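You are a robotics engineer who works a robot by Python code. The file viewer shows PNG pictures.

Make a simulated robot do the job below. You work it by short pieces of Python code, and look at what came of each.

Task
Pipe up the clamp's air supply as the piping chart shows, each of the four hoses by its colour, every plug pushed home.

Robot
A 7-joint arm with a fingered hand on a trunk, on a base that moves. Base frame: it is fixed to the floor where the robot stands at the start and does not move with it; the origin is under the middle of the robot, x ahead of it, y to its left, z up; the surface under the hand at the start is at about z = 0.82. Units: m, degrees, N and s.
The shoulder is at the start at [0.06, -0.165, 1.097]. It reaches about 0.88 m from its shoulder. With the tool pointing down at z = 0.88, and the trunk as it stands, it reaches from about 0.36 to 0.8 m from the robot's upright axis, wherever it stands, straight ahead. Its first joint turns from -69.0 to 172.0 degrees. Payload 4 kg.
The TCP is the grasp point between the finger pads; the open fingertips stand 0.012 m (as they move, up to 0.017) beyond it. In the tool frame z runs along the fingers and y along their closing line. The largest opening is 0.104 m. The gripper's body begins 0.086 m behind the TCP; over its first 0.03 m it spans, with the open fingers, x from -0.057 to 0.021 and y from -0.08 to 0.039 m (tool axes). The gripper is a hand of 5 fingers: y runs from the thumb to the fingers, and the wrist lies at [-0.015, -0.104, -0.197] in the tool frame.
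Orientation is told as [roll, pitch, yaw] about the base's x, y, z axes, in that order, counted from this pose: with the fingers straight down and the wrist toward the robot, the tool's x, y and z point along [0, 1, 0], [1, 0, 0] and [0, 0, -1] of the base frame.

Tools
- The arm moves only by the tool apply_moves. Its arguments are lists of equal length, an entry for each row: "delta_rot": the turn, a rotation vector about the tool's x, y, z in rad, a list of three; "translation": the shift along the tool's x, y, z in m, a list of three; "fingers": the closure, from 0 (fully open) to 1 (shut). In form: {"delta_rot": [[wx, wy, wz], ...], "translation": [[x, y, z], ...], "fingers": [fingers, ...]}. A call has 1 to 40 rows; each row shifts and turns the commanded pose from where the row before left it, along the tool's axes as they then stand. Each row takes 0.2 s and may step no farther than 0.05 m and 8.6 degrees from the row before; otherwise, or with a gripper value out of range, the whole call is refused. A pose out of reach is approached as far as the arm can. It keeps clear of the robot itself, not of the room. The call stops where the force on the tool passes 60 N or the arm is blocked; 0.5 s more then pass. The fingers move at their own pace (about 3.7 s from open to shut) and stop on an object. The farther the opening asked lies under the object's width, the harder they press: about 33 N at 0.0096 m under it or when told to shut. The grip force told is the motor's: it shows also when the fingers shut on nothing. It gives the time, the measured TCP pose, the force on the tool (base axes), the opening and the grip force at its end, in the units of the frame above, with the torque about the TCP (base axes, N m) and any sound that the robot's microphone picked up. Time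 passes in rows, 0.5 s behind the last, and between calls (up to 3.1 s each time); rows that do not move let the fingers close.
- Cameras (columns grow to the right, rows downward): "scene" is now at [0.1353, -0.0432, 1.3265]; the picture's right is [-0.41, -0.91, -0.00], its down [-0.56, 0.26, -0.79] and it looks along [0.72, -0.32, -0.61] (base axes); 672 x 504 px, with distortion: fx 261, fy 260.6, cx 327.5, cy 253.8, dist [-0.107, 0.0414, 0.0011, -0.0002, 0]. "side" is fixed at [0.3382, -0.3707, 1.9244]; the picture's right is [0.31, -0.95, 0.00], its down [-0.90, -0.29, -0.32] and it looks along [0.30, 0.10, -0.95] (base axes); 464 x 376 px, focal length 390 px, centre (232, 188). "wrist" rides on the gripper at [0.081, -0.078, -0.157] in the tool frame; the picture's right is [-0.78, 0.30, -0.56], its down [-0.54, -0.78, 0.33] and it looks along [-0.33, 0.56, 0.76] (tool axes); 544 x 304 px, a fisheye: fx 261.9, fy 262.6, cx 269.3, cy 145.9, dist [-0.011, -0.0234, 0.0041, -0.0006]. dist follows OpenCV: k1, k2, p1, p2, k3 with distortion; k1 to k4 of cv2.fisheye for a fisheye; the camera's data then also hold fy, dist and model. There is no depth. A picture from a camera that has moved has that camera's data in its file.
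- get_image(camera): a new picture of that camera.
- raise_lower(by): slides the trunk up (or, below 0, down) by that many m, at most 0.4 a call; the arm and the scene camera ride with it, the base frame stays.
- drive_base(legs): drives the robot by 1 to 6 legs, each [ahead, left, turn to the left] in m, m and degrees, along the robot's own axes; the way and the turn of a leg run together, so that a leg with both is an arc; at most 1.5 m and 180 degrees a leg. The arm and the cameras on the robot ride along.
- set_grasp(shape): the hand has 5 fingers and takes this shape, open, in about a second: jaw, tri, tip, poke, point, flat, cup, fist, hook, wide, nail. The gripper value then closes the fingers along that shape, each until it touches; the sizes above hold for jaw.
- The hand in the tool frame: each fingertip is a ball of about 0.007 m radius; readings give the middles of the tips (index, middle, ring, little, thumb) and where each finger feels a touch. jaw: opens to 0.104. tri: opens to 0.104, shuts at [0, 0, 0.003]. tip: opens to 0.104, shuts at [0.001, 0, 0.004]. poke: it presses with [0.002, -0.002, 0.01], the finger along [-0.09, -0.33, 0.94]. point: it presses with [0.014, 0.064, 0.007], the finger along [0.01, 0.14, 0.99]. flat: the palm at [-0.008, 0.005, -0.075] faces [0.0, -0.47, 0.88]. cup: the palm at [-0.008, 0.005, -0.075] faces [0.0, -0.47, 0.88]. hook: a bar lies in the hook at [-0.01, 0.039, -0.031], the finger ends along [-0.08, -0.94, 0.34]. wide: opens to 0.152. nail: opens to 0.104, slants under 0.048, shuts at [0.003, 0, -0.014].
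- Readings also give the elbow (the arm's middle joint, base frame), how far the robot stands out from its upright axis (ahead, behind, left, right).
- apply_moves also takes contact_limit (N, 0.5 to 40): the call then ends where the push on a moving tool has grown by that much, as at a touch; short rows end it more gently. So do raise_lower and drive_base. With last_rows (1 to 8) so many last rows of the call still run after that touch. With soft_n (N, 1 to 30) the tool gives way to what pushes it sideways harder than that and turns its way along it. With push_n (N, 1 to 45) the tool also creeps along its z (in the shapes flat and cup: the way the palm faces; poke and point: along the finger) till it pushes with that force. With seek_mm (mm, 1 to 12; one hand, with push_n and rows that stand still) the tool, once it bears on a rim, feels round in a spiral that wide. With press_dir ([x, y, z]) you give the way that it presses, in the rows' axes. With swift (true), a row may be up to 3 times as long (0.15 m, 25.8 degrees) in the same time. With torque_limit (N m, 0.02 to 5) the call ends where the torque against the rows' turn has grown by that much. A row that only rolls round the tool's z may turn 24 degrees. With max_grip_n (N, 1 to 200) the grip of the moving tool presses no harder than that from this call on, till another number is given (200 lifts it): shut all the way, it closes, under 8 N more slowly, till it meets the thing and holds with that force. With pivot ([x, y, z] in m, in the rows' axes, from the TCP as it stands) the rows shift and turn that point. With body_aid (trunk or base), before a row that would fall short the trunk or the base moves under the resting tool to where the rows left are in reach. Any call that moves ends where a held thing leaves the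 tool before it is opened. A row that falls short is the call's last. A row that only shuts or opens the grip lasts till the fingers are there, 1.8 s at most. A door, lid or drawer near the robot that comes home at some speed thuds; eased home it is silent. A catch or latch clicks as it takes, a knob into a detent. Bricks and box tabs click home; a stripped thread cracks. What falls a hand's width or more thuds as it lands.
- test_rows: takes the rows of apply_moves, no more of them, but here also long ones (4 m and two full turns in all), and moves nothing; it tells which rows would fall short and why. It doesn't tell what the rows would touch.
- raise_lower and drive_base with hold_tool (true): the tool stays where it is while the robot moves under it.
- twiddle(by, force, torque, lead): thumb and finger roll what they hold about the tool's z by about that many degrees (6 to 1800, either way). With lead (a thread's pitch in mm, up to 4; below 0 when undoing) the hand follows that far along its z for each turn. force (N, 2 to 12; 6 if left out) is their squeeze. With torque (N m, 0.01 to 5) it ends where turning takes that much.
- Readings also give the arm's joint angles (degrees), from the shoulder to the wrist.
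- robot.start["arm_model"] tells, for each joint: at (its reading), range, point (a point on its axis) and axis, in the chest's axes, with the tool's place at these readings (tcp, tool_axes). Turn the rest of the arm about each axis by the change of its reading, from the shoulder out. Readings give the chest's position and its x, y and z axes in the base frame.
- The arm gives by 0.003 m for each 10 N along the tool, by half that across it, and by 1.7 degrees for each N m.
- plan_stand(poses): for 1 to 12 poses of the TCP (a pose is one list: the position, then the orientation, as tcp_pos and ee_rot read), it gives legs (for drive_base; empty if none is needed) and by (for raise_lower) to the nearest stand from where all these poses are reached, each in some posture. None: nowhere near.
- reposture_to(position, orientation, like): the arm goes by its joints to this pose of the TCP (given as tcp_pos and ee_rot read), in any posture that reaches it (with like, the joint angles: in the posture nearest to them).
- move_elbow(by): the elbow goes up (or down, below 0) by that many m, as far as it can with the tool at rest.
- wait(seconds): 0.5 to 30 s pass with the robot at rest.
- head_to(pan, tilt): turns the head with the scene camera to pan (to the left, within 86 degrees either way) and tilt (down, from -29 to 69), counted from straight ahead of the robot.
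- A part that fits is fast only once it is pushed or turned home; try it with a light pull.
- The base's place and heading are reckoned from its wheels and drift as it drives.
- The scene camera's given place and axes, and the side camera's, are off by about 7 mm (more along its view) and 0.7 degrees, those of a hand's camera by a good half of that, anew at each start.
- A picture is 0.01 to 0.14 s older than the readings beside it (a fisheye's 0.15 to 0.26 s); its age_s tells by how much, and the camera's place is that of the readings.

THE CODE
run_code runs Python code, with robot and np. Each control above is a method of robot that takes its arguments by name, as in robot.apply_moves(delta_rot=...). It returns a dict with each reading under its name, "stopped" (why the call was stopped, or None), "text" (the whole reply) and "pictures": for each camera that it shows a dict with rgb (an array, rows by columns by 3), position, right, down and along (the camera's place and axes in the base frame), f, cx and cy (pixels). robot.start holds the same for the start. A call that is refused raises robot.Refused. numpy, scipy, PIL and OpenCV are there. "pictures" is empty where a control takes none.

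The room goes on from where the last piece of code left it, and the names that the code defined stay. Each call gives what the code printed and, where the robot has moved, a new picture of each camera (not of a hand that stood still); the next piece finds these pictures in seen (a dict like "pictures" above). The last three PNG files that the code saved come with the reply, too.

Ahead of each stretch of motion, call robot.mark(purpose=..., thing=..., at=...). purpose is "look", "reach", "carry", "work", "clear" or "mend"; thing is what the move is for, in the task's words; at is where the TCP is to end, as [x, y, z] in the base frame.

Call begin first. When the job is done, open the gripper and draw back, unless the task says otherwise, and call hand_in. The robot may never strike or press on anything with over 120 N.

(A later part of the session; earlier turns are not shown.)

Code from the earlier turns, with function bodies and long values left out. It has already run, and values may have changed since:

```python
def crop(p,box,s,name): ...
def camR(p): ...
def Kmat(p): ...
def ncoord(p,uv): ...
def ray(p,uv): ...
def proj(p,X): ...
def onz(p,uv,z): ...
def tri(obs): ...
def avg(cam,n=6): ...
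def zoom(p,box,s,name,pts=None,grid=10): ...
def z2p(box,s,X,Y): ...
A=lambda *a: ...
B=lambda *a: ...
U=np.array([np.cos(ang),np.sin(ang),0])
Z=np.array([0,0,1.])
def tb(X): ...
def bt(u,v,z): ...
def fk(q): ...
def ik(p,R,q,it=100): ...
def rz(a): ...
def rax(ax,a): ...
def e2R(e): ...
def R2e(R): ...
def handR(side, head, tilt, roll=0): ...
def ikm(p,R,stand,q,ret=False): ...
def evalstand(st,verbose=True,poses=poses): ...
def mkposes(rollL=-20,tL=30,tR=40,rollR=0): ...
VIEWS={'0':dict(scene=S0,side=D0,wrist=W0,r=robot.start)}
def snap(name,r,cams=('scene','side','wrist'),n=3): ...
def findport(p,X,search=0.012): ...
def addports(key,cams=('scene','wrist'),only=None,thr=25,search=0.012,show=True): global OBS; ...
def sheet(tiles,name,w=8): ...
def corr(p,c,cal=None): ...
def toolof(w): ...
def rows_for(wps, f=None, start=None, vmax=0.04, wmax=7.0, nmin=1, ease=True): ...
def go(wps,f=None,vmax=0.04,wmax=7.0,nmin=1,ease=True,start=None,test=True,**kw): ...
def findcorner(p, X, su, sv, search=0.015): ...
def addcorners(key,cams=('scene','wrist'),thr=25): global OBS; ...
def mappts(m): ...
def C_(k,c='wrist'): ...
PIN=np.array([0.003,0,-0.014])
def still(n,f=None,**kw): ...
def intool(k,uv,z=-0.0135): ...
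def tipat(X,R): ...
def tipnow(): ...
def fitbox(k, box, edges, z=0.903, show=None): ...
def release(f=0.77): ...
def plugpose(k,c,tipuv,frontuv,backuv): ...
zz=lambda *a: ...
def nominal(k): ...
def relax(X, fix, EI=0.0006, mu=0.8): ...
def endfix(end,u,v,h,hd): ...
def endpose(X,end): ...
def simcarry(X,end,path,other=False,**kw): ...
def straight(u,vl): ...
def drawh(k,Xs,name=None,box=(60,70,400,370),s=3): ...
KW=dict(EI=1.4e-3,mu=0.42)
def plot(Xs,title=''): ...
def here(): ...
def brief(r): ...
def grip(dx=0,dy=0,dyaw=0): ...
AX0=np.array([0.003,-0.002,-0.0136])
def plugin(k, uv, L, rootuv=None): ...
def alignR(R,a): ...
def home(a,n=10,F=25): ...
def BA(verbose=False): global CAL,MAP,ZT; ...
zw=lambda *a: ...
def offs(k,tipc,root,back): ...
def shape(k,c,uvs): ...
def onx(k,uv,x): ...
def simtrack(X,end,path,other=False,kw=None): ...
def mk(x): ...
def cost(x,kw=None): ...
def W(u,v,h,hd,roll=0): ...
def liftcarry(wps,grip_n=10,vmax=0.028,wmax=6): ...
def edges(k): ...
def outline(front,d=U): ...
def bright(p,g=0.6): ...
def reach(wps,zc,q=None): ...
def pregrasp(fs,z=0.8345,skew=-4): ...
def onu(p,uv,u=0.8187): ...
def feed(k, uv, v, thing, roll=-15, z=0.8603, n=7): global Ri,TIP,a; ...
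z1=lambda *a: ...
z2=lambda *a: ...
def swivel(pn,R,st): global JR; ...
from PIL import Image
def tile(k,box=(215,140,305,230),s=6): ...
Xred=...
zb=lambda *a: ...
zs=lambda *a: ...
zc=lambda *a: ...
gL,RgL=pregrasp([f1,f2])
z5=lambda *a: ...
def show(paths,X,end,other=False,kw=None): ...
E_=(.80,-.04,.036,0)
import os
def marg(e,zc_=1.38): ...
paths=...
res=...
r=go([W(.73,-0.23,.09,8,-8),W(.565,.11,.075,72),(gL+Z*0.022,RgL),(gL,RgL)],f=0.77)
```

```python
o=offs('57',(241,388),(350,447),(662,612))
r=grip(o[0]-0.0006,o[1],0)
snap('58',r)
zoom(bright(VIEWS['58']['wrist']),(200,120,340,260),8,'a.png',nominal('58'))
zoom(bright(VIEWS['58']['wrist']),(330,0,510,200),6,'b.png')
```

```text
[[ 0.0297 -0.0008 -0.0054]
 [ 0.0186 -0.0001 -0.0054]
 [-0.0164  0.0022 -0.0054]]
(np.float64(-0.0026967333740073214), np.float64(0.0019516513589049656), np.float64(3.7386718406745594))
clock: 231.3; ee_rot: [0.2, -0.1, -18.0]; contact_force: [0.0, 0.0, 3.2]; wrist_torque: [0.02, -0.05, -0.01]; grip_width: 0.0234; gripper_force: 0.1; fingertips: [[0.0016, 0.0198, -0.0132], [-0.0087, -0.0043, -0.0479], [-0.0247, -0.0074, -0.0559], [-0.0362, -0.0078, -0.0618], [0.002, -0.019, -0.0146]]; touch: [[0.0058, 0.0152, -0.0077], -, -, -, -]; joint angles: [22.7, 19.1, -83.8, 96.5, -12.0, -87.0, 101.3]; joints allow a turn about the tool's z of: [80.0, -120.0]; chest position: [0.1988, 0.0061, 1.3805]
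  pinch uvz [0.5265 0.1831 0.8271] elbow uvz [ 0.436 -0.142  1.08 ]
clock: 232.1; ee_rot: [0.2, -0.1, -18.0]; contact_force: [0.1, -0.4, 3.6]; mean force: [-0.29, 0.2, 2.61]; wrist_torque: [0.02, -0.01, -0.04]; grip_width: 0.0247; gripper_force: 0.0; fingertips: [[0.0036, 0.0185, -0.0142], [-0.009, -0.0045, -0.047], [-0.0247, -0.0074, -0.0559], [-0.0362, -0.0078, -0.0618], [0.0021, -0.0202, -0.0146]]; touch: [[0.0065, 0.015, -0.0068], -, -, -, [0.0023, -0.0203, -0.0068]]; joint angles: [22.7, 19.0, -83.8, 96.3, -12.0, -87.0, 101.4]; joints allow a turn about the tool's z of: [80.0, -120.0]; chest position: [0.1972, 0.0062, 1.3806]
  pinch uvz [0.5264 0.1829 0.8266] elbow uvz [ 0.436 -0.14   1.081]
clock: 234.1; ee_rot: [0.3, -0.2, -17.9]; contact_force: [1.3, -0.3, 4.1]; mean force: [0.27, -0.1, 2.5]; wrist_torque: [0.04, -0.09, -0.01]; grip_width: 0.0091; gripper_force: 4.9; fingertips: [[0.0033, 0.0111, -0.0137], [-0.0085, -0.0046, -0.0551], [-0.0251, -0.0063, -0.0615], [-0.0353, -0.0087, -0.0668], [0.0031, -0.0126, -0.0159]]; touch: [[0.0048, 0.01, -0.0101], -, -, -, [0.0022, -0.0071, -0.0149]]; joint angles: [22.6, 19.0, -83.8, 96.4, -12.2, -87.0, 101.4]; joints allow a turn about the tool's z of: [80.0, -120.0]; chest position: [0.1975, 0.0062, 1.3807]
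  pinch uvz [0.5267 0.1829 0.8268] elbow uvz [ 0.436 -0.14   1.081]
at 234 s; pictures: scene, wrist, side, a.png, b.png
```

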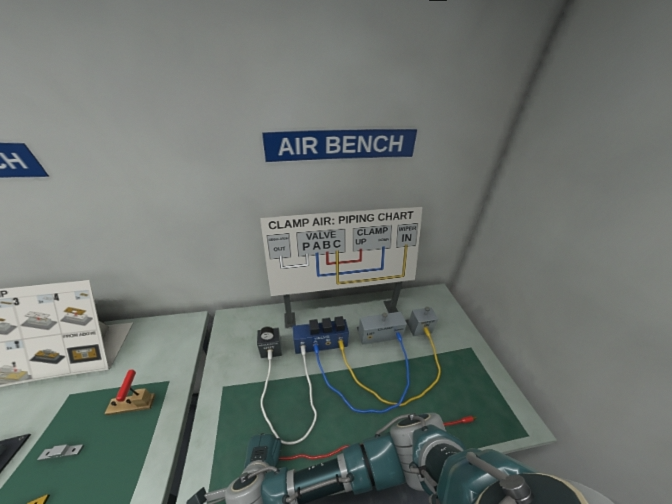

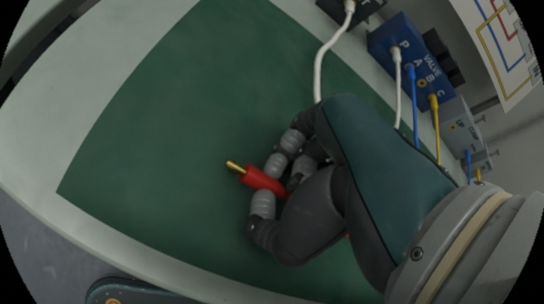

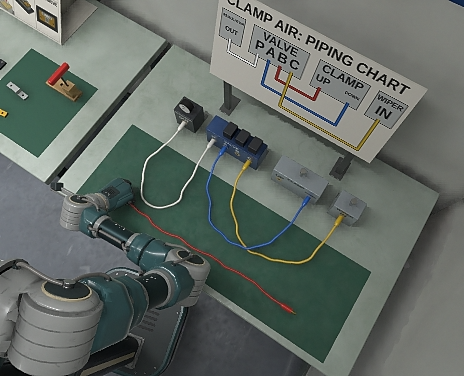

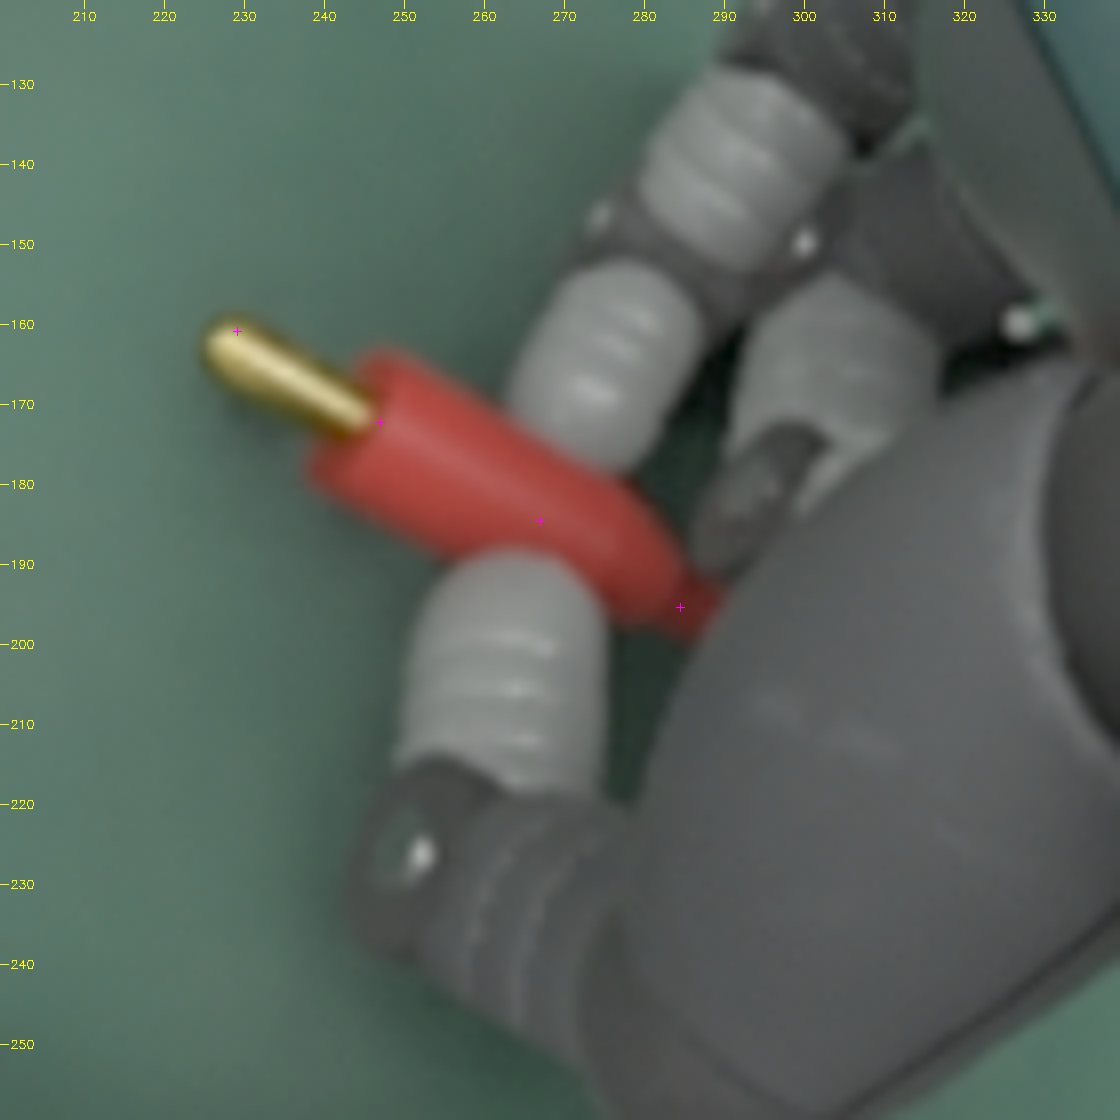

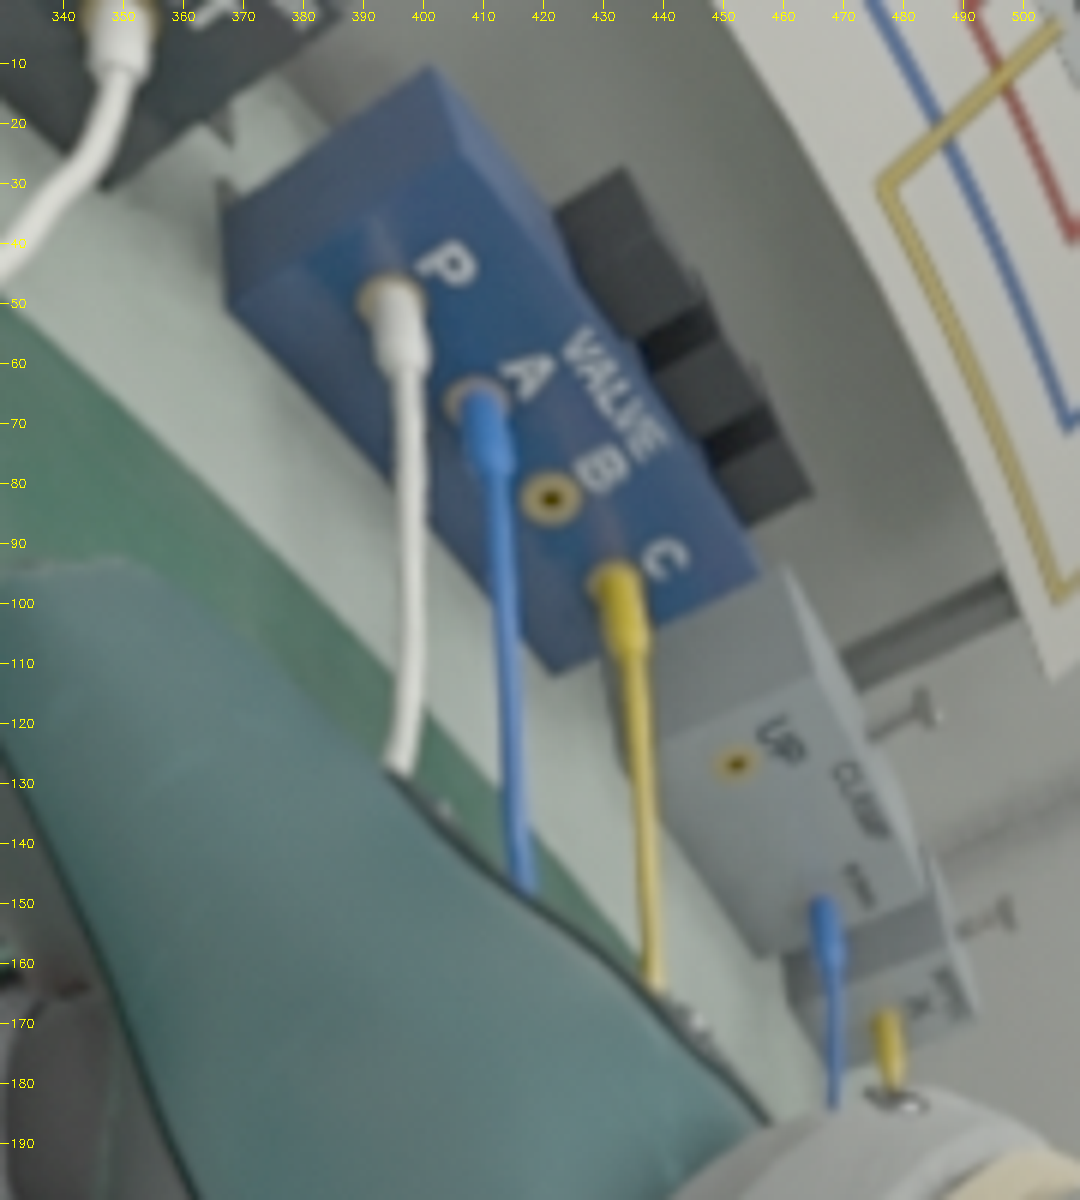

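```python
t0=intool('58',zw(236,345),-0.0136);L=t0[0]-0.003;print(t0,L)
TIP=np.array([0.0365,-0.0035,-0.0136]);Ri=handR(1,-4,0,-11)
end=tipat(bt(0.80,-0.040,0.8612),Ri)
robot.mark(purpose='carry',thing='red hose, left plug to valve B',at=(end[0]-Ri@PIN).tolist())
r=liftcarry([W(.53,.178,.036,86),W(.60,.07,.08,57),W(.71,-.02,.10,12,-5),W(.757,-.04,.075,-2,-10),end],9)
snap('59',r)
zoom(bright(VIEWS['59']['wrist']),(200,120,340,260),8,'a.png')
zoom(bright(VIEWS['59']['wrist']),(40,0,380,304),4,'b.png')
```

```text
[ 0.0341 -0.0019 -0.0136] 0.031077411311242874
20 rows
clock: 238.6; ee_rot: [-0.2, 11.1, -108.6]; contact_force: [0.0, 0.3, 0.8]; wrist_torque: [-0.04, 0.0, 0.01]; grip_width: 0.0085; gripper_force: 8.8; fingertips: [[0.002, 0.0102, -0.0138], [-0.0092, -0.0019, -0.0583], [-0.0255, -0.0048, -0.0647], [-0.0363, -0.006, -0.0698], [0.002, -0.012, -0.0148]]; touch: [[0.0032, 0.0065, -0.0127], -, -, -, [0.0033, -0.0074, -0.0138]]; joint angles: [31.0, 20.5, -35.6, 65.7, 12.9, -100.3, 128.6]; joints allow a turn about the tool's z of: [60.0, -120.0]; chest position: [0.1995, 0.006, 1.3809]
  pinch uvz [ 0.7684 -0.0389  0.858 ] elbow uvz [ 0.49  -0.147  1.11 ]
at 239 s; pictures: scene, wrist, side, a.png, b.png
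```

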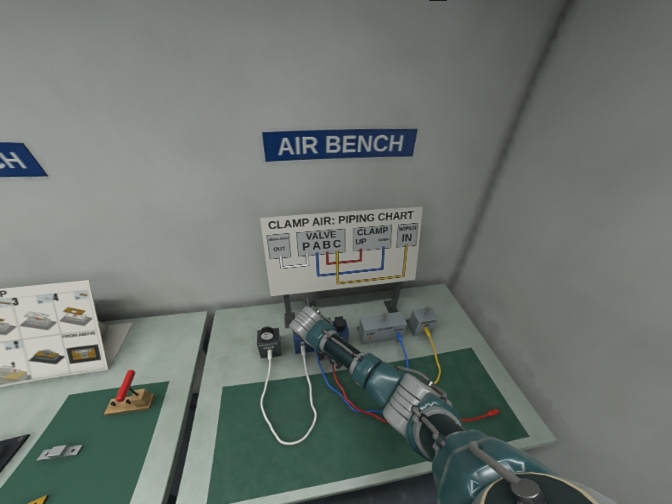

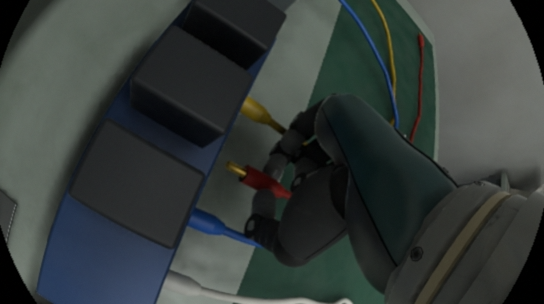

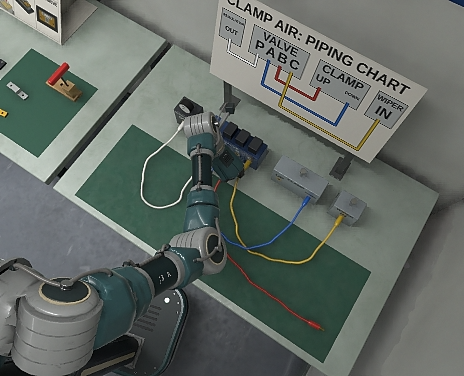

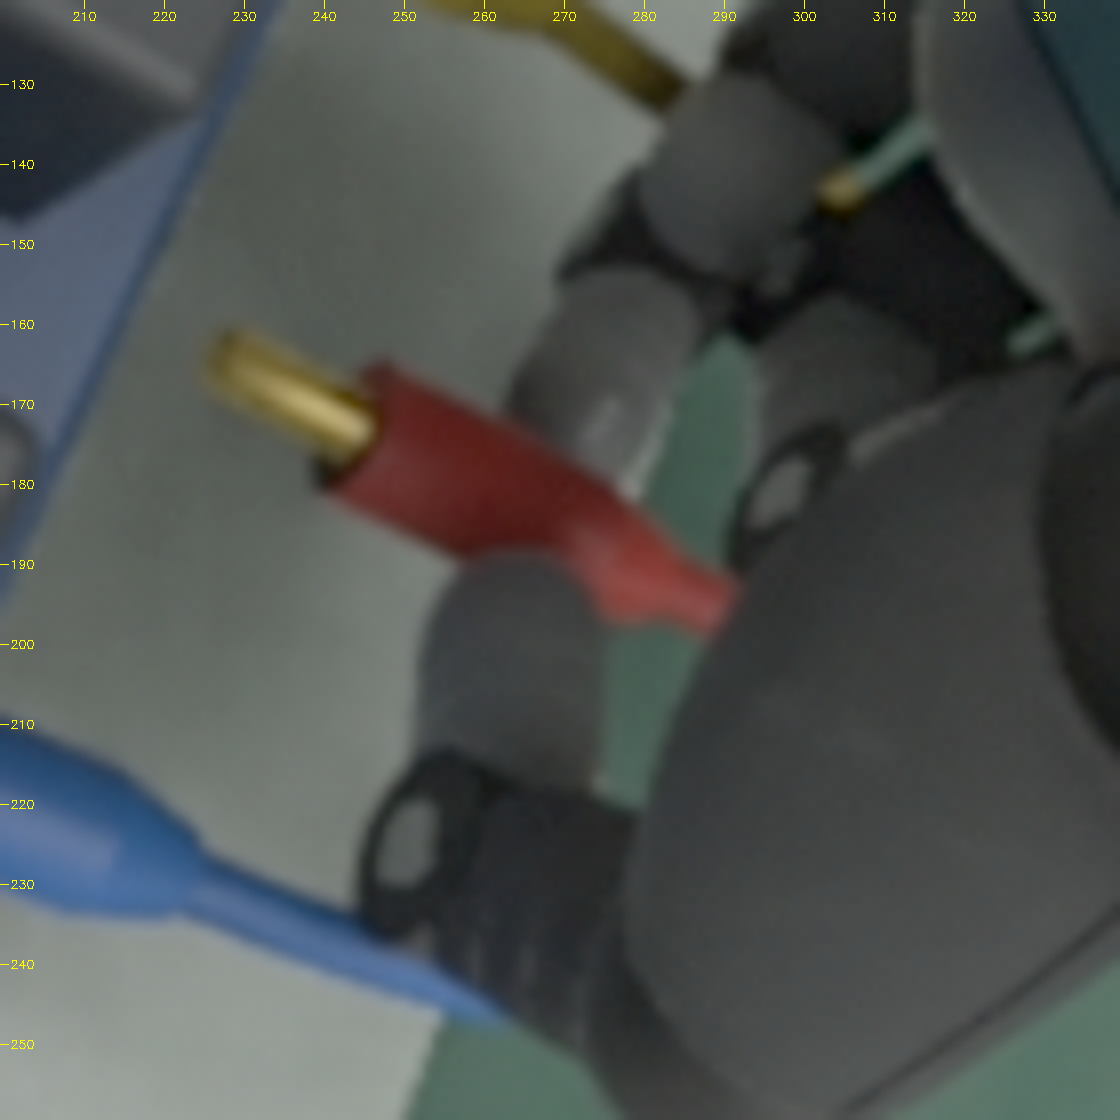

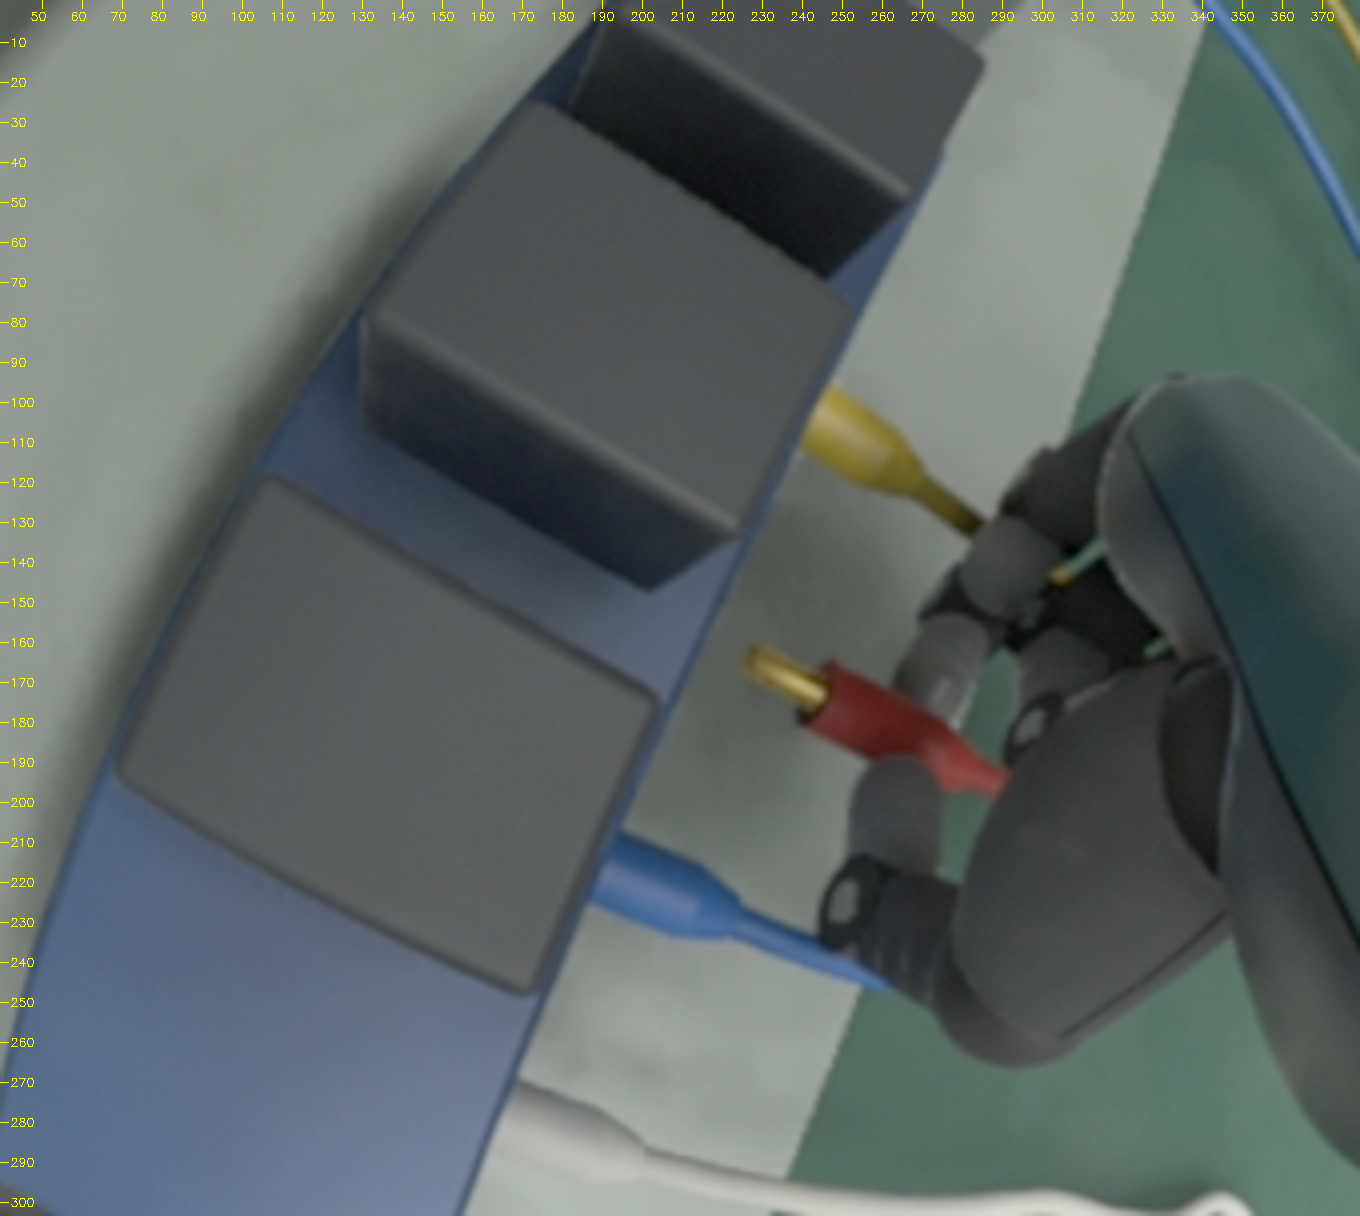

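```python
k='59'
print('cam',tb(ray(C_(k),(200,200))[0]))
for n,uv,z in [('Pbody',(505,1112),.860),('Pboot',(645,1161),.860),('Abody',(605,866),.860),('Aboot',(737,920),.860),('Cbody',(818,418),.860),('Cboot',(915,483),.860),('solB',(651,592),.903),('edge',(700,650),.903),('edge',(470,1200),.903),('corner',(946,152),.903)]:
    print(n,tb(onz(C_(k),zb(*uv),z)))
X,a_=plugin(k,zw(240,362),L,zw(355,428))
p,R=toolof(VIEWS[k]['wrist']);print(tb(p+R@X),tb(onz(C_(k),zw(240,362),.860)),tb(onz(C_(k),zw(355,428),.860)),tb(onz(C_(k),zw(668,587),.860)))
```

```text
cam [0.8443 0.0058 1.0153]
Pbody [0.8083 0.0434 0.86  ]
Pboot [0.785  0.0433 0.86  ]
Abody [0.8085 0.002  0.86  ]
Aboot [0.7858 0.0012 0.86  ]
Cbody [ 0.8076 -0.0804  0.86  ]
Cboot [ 0.7865 -0.0799  0.86  ]
solB [ 0.8265 -0.0266  0.903 ]
edge [ 0.8185 -0.0234  0.903 ]
edge [0.8184 0.0447 0.903 ]
corner [ 0.8189 -0.1072  0.903 ]
tip centre [ 0.0339 -0.0043 -0.0161] yaw -4.2 pitch(+down) -4.6 | level: [ 0.0332 -0.003  -0.0136] [ 0.0218 -0.0025 -0.0136]
[ 0.7991 -0.0376  0.8604] [ 0.799  -0.0378  0.86  ] [ 0.7879 -0.0375  0.86  ] [ 0.7554 -0.038   0.86  ]
at 239 s; pictures: none, as the robot has not moved
```

```python
r,t=feed('59',zw(240,362),-0.0396,'red plug into valve B',roll=-11,z=0.8605)
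snap('60',r,cams=('wrist',))
zoom(bright(VIEWS['60']['wrist']),(160,60,360,280),5,'a.png')
```

```text
tip centre [ 0.0339 -0.0043 -0.0161] yaw -4.2 pitch(+down) -4.6 | level: [ 0.0332 -0.003  -0.0136] 
3 rows
clock: 239.5; ee_rot: [-3.2, 11.3, -109.8]; contact_force: [-0.4, 0.6, -0.1]; wrist_torque: [-0.01, 0.03, -0.04]; grip_width: 0.0075; gripper_force: 10.2; fingertips: [[0.002, 0.0102, -0.0138], [-0.0092, -0.0019, -0.0583], [-0.0255, -0.0048, -0.0647], [-0.0363, -0.006, -0.0698], [0.0026, -0.0118, -0.0163]]; touch: [[0.0034, 0.0043, -0.0128], -, -, -, [0.0031, -0.0063, -0.0151]]; joint angles: [34.9, 18.8, -35.0, 58.6, 14.2, -100.0, 125.4]; joints allow a turn about the tool's z of: [40.0, -120.0]; chest position: [0.1996, 0.0062, 1.3808]
  pinch uvz [ 0.784  -0.0401  0.8616] elbow uvz [ 0.505 -0.128  1.124]
  err mm [1.  0.6 0.9] deg [ 0.15  0.04 -0.04]
  tip [ 0.8175 -0.0391  0.8613]
clock: 241.0; ee_rot: [-3.1, 10.9, -110.0]; contact_force: [-4.4, 2.0, 1.1]; mean force: [-2.2, 1.83, 1.59]; wrist_torque: [-0.13, 0.01, -0.11]; grip_width: 0.0075; gripper_force: 10.4; fingertips: [[0.002, 0.0102, -0.0138], [-0.0092, -0.0019, -0.0583], [-0.0255, -0.0048, -0.0647], [-0.0363, -0.006, -0.0698], [0.0026, -0.0118, -0.0163]]; touch: [[0.0028, 0.0051, -0.013], -, -, -, [0.0019, -0.0064, -0.0139]]; joint angles: [36.3, 18.1, -35.1, 56.1, 13.9, -99.5, 125.1]; joints allow a turn about the tool's z of: [40.0, -120.0]; chest position: [0.1989, 0.0066, 1.3797]
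  pinch uvz [ 0.7895 -0.0406  0.8621] elbow uvz [ 0.511 -0.127  1.125]
[-4.7649  0.8097  1.1   ]
  tip [ 0.823  -0.0397  0.8619]
at 241 s; pictures: scene, wrist, side, a.png
```

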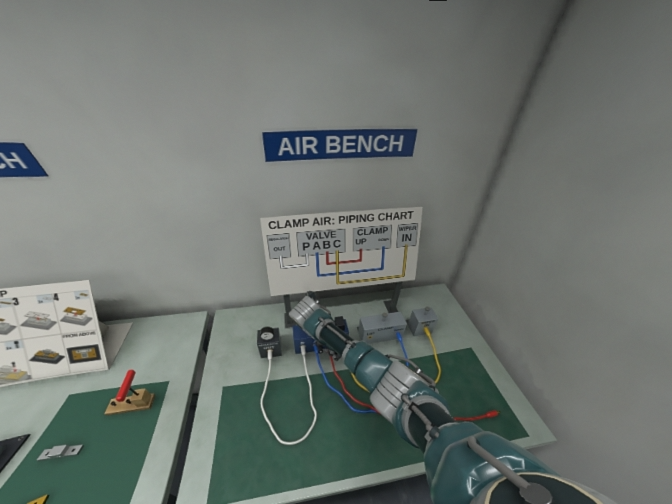

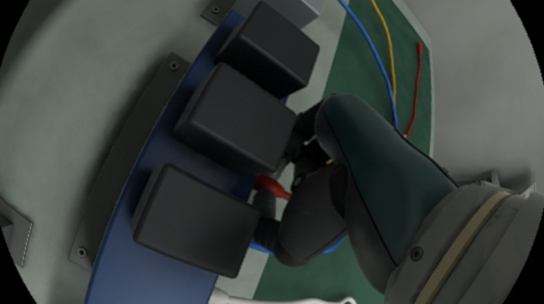

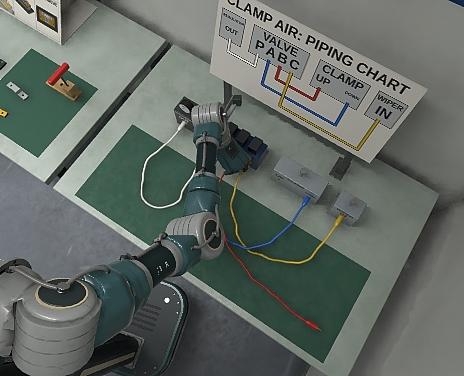

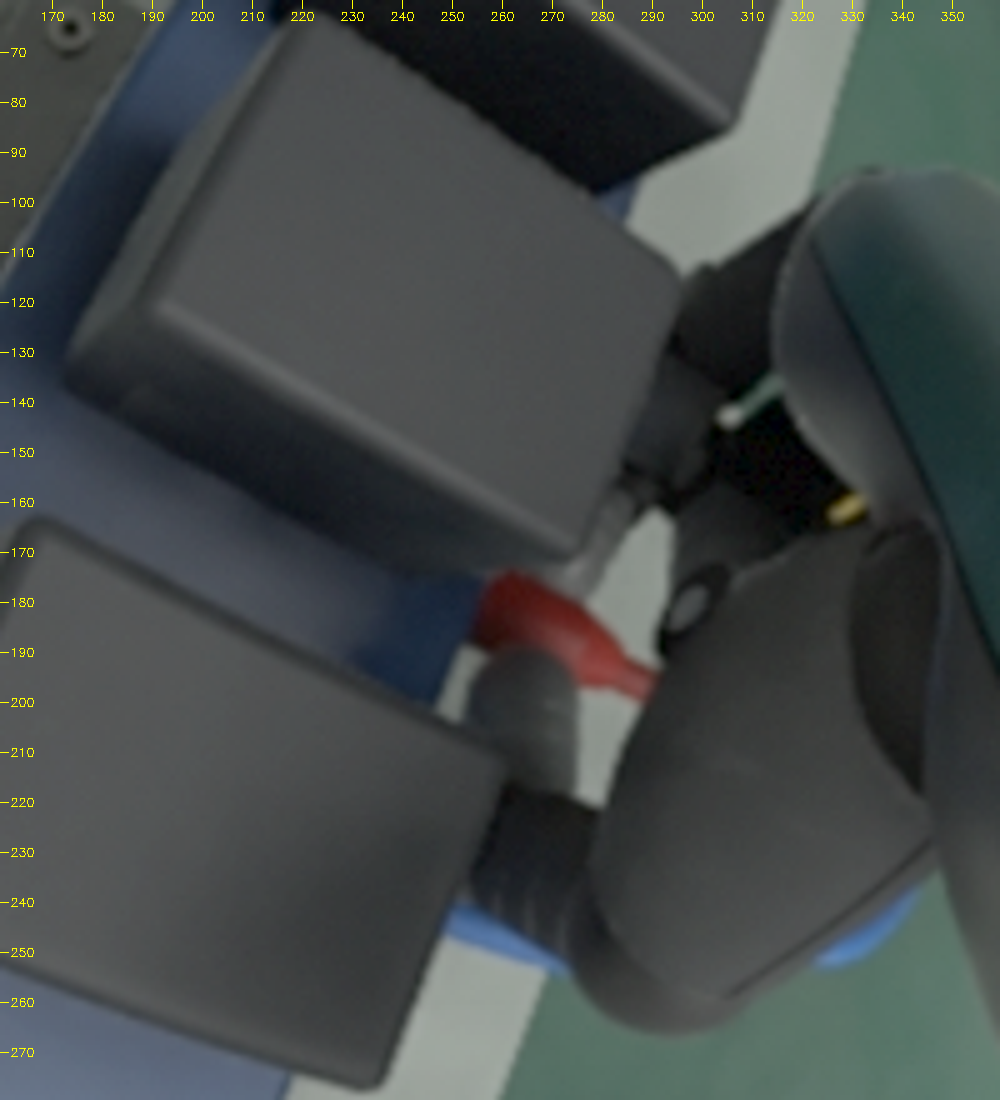

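```python
print(robot.get_image(camera='wrist')['text'][:600])
def onx(k,uv,x):
    p,R=toolof(VIEWS[k]['wrist']);o,d=ray(C_(k),uv);o=R.T@(o-p);d=R.T@d;return o+d*(x-o[0])/d[0]
for x in (0.008,0.011,0.014,0.017):
    print(x,'thumb screw',onx('59',zw(408,843),x),'index screw',onx('58',zw(600,215),x))
print('thumb tip',onx('59',zw(520,632),0.002),'index tip',onx('58',zw(585,405),0.003))
zoom(bright(VIEWS['58']['wrist']),(230,90,360,270),7,'a.png')
snap('60',r,n=8)
zoom(VIEWS['60']['side'],(195,120,285,200),13,'b.png')
zoom(VIEWS['56']['scene'],(370,305,440,365),16,'c.png')
```

```text
taken
0.008 thumb screw [ 0.008  -0.0344 -0.0213] index screw [ 0.008   0.0293 -0.0142]
0.011 thumb screw [ 0.011  -0.0364 -0.0274] index screw [ 0.011   0.0245 -0.0207]
0.014 thumb screw [ 0.014  -0.0383 -0.0336] index screw [ 0.014   0.0197 -0.0271]
0.017 thumb screw [ 0.017  -0.0403 -0.0397] index screw [ 0.017   0.0149 -0.0336]
thumb tip [ 0.002  -0.0115 -0.0152] index tip [ 0.003   0.0111 -0.0144]
at 241 s; pictures: a.png, b.png, c.png
```

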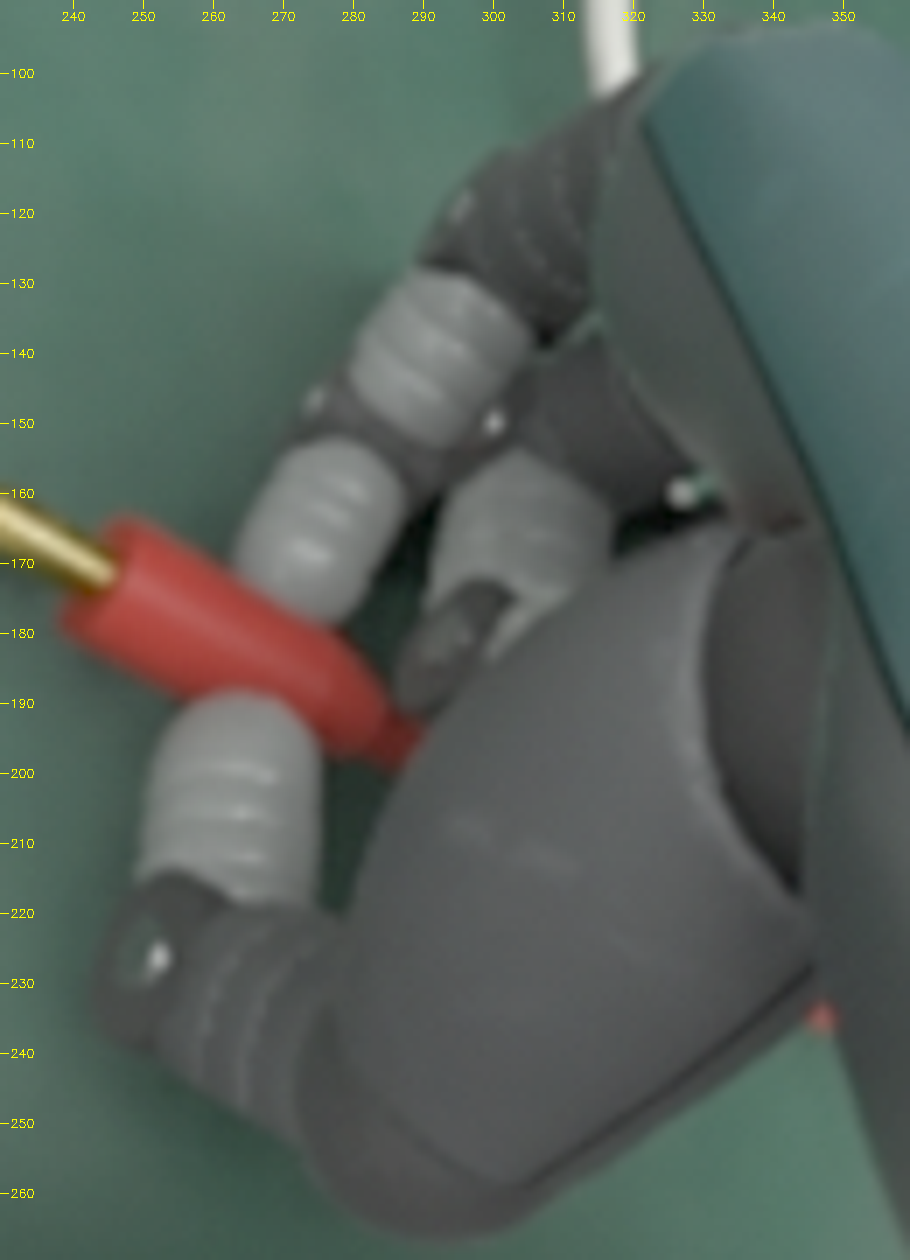

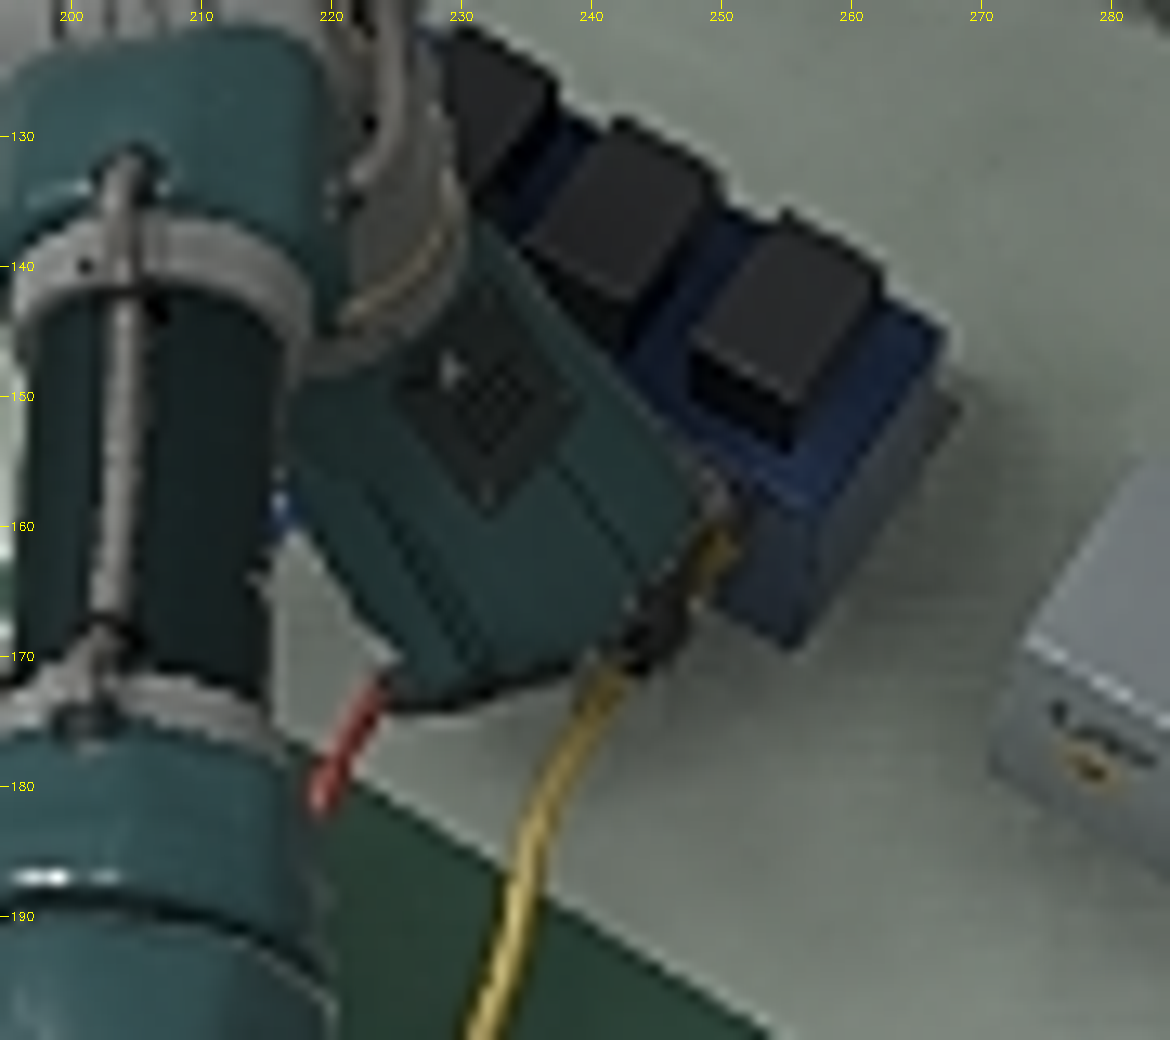

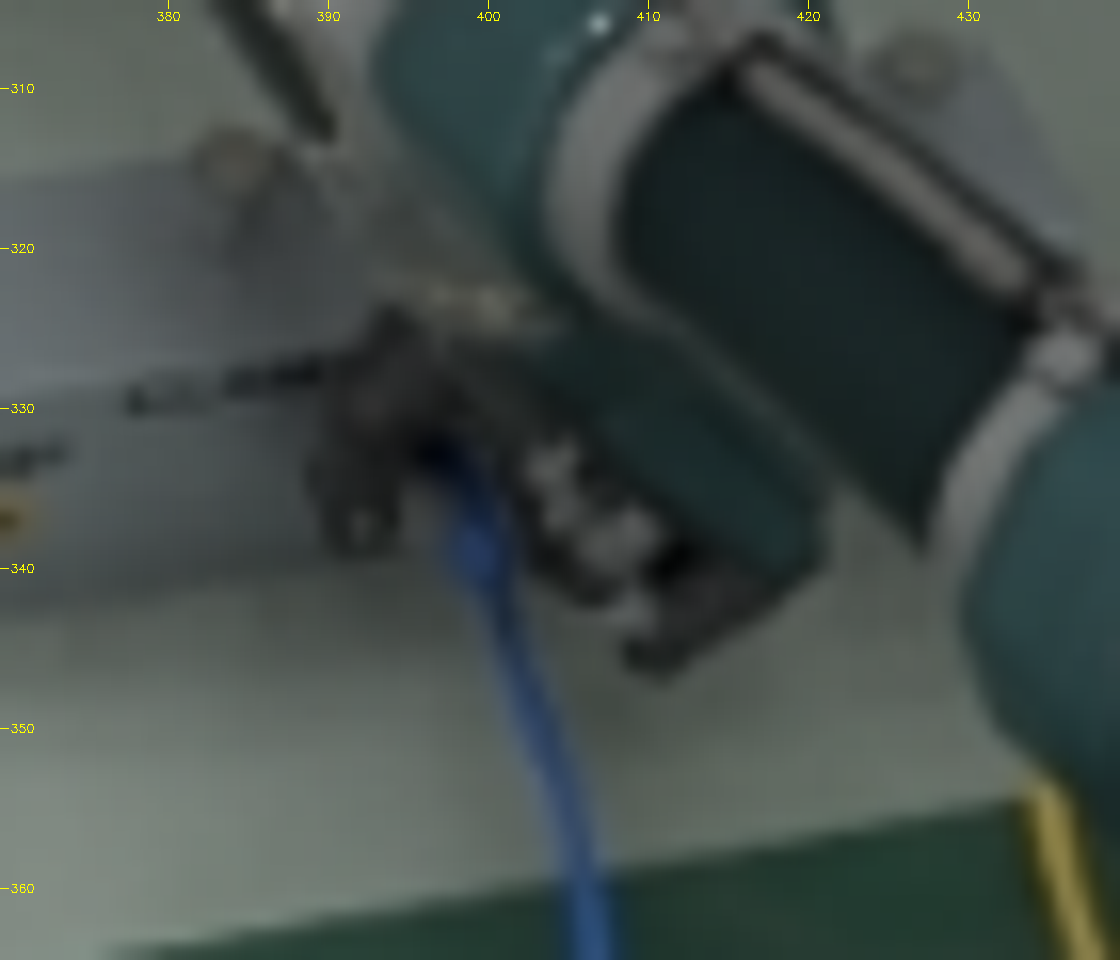

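```python
z7=lambda *a:z2p((230,90),7,*a)
for x in (0.008,0.010,0.012,0.014,0.016):
    print(x,'DIP',onx('58',z7(317,398),x),'PIP',onx('58',z7(461,203),x))
for x in (0.002,0.004,0.006,0.008,0.010):
    print(x,'distal pad rear',onx('58',z7(345,490),x),'DIPc',onx('58',z7(375,440),x),'mid pad',onx('58',z7(442,358),x),'PIPc',onx('58',z7(530,250),x),'thumb knuckle c',onx('58',z7(228,990),x))
# apparent widths -> radii
def wid(k,a,b,x):
    p,R=toolof(VIEWS[k]['wrist']);c=onx(k,z7((a[0]+b[0])/2,(a[1]+b[1])/2),x);o,d1=ray(C_(k),z7(*a));_,d2=ray(C_(k),z7(*b));D=np.linalg.norm(R.T@(o-p)-c);return D.round(4),(D*np.arccos(d1@d2/np.linalg.norm(d1)/np.linalg.norm(d2))/2).round(4)
print('index distal',wid('58',(250,510),(390,560),0.004),'mid',wid('58',(370,325),(510,390),0.008),'thumb',wid('58',(142,800),(320,810),0.002),'plug',wid('58',(190,540),(120,660),0.015))
```

```text
0.008 DIP [ 0.008   0.0291 -0.0147] PIP [ 0.008   0.0482 -0.0315]
0.01 DIP [ 0.01    0.0259 -0.019 ] PIP [ 0.01    0.0444 -0.0353]
0.012 DIP [ 0.012   0.0227 -0.0233] PIP [ 0.012   0.0407 -0.0391]
0.014 DIP [ 0.014   0.0195 -0.0276] PIP [ 0.014   0.0369 -0.0429]
0.016 DIP [ 0.016   0.0164 -0.0319] PIP [ 0.016   0.0332 -0.0467]
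0.002 distal pad rear [ 0.002   0.0205 -0.016 ] DIPc [ 0.002   0.0259 -0.0187] mid pad [ 0.002   0.0333 -0.027 ] PIPc [ 0.002   0.0429 -0.0376] thumb knuckle c [ 0.002  -0.0361 -0.0265]
0.004 distal pad rear [ 0.004   0.0178 -0.0199] DIPc [ 0.004   0.0231 -0.0226] mid pad [ 0.004   0.0303 -0.0306] PIPc [ 0.004   0.0396 -0.041 ] thumb knuckle c [ 0.004  -0.0373 -0.0301]
0.006 distal pad rear [ 0.006   0.0151 -0.0238] DIPc [ 0.006   0.0203 -0.0264] mid pad [ 0.006   0.0272 -0.0342] PIPc [ 0.006   0.0363 -0.0443] thumb knuckle c [ 0.006  -0.0384 -0.0338]
0.008 distal pad rear [ 0.008   0.0124 -0.0278] DIPc [ 0.008   0.0174 -0.0303] mid pad [ 0.008   0.0242 -0.0378] PIPc [ 0.008   0.033  -0.0476] thumb knuckle c [ 0.008  -0.0396 -0.0374]
0.01 distal pad rear [ 0.01    0.0097 -0.0317] DIPc [ 0.01    0.0146 -0.0341] mid pad [ 0.01    0.0212 -0.0414] PIPc [ 0.01    0.0296 -0.0509] thumb knuckle c [ 0.01   -0.0407 -0.041 ]
index distal (np.float64(0.1833), np.float64(0.0074)) mid (np.float64(0.1736), np.float64(0.0073)) thumb (np.float64(0.1737), np.float64(0.0084)) plug (np.float64(0.1792), np.float64(0.0068))
at 241 s; pictures: none, as the robot has not moved
```

```python
p,R=here();a=R.T@U
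w=(-a*np.radians(8)/3).tolist();tz=(R.T@(-Z*0.0008)/3).tolist()
r=robot.apply_moves(delta_rot=[w]*3+[[0,0,0]]*3,translation=[tz]*3+[[0,0,0]]*3,fingers=[1.0]*6,push_n=6,soft_n=1.5,press_dir=a.tolist(),pivot=AX0.tolist(),max_grip_n=11)
brief(r);t=tipnow();print('F',tb(r['contact_force']),'T',tb(r['wrist_torque']))
snap('61',r,cams=('wrist',))
zoom(bright(VIEWS['61']['wrist']),(160,60,360,280),5,'a.png')
```

```text
clock: 242.4; ee_rot: [-2.7, 3.2, -110.0]; contact_force: [-5.1, 1.4, 0.7]; mean force: [-3.83, 1.06, 0.48]; wrist_torque: [-0.03, -0.09, -0.05]; grip_width: 0.0072; gripper_force: 10.6; fingertips: [[0.0045, 0.0103, -0.0136], [-0.0092, -0.0019, -0.0583], [-0.0255, -0.0048, -0.0647], [-0.0363, -0.006, -0.0698], [0.0026, -0.0118, -0.0163]]; touch: [[0.004, 0.0057, -0.0131], -, -, -, [0.0027, -0.0071, -0.0146]]; joint angles: [39.1, 15.0, -39.0, 50.0, 9.0, -101.2, 127.0]; joints allow a turn about the tool's z of: [30.0, -130.0]; chest position: [0.1987, 0.0065, 1.3798]
  pinch uvz [ 0.7902 -0.0409  0.8606] elbow uvz [ 0.523 -0.104  1.13 ]
  tip [ 0.8238 -0.0401  0.8602]
F [-5.2884  0.0508  0.7   ] T [-0.006  -0.0947 -0.05  ]
at 242 s; pictures: scene, wrist, side, a.png
```

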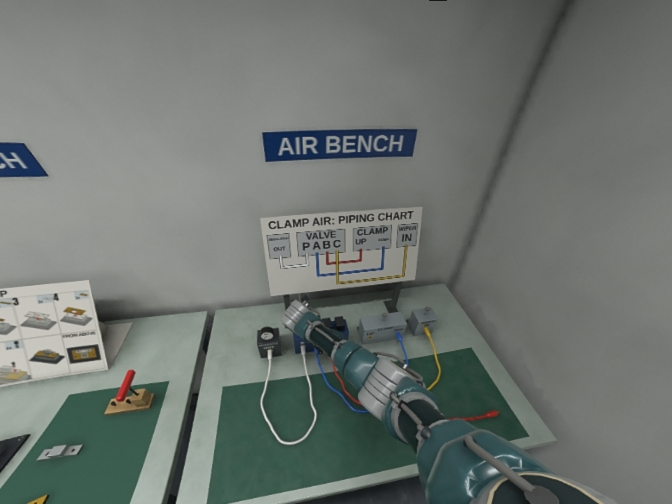

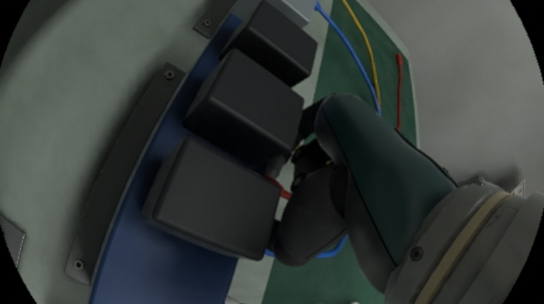

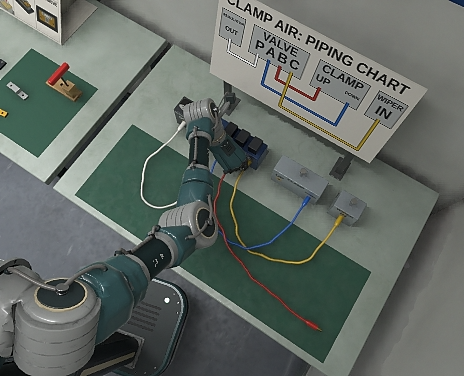

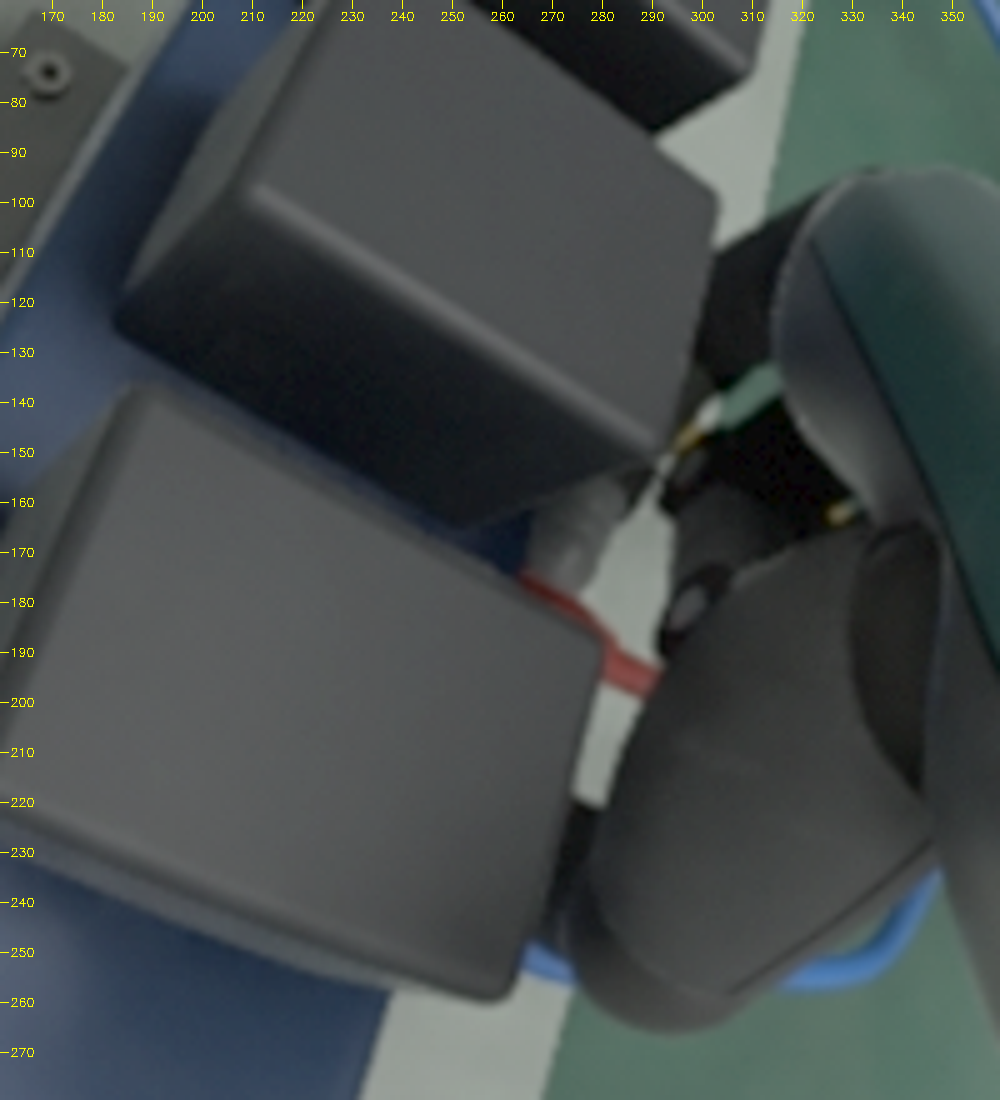

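```python
z5=lambda *a:z2p((160,60),5,*a)
print('61',tb(onz(C_('61'),z5(457,530),.903)),tb(onz(C_('61'),z5(620,668),.860)))
print('60',tb(onz(C_('60'),z5(462,648),.903)),tb(onz(C_('60'),z5(620,671),.8615)))
sheet([tile(k,(250,150,330,230),7) for k in ('59','60','61','48','49','55')],'a.png',3)
```

```text
61 [ 0.8267 -0.0265  0.903 ] [ 0.775  -0.0403  0.86  ]
60 [ 0.8186 -0.0232  0.903 ] [ 0.7732 -0.0401  0.8615]
at 242 s; pictures: a.png
```

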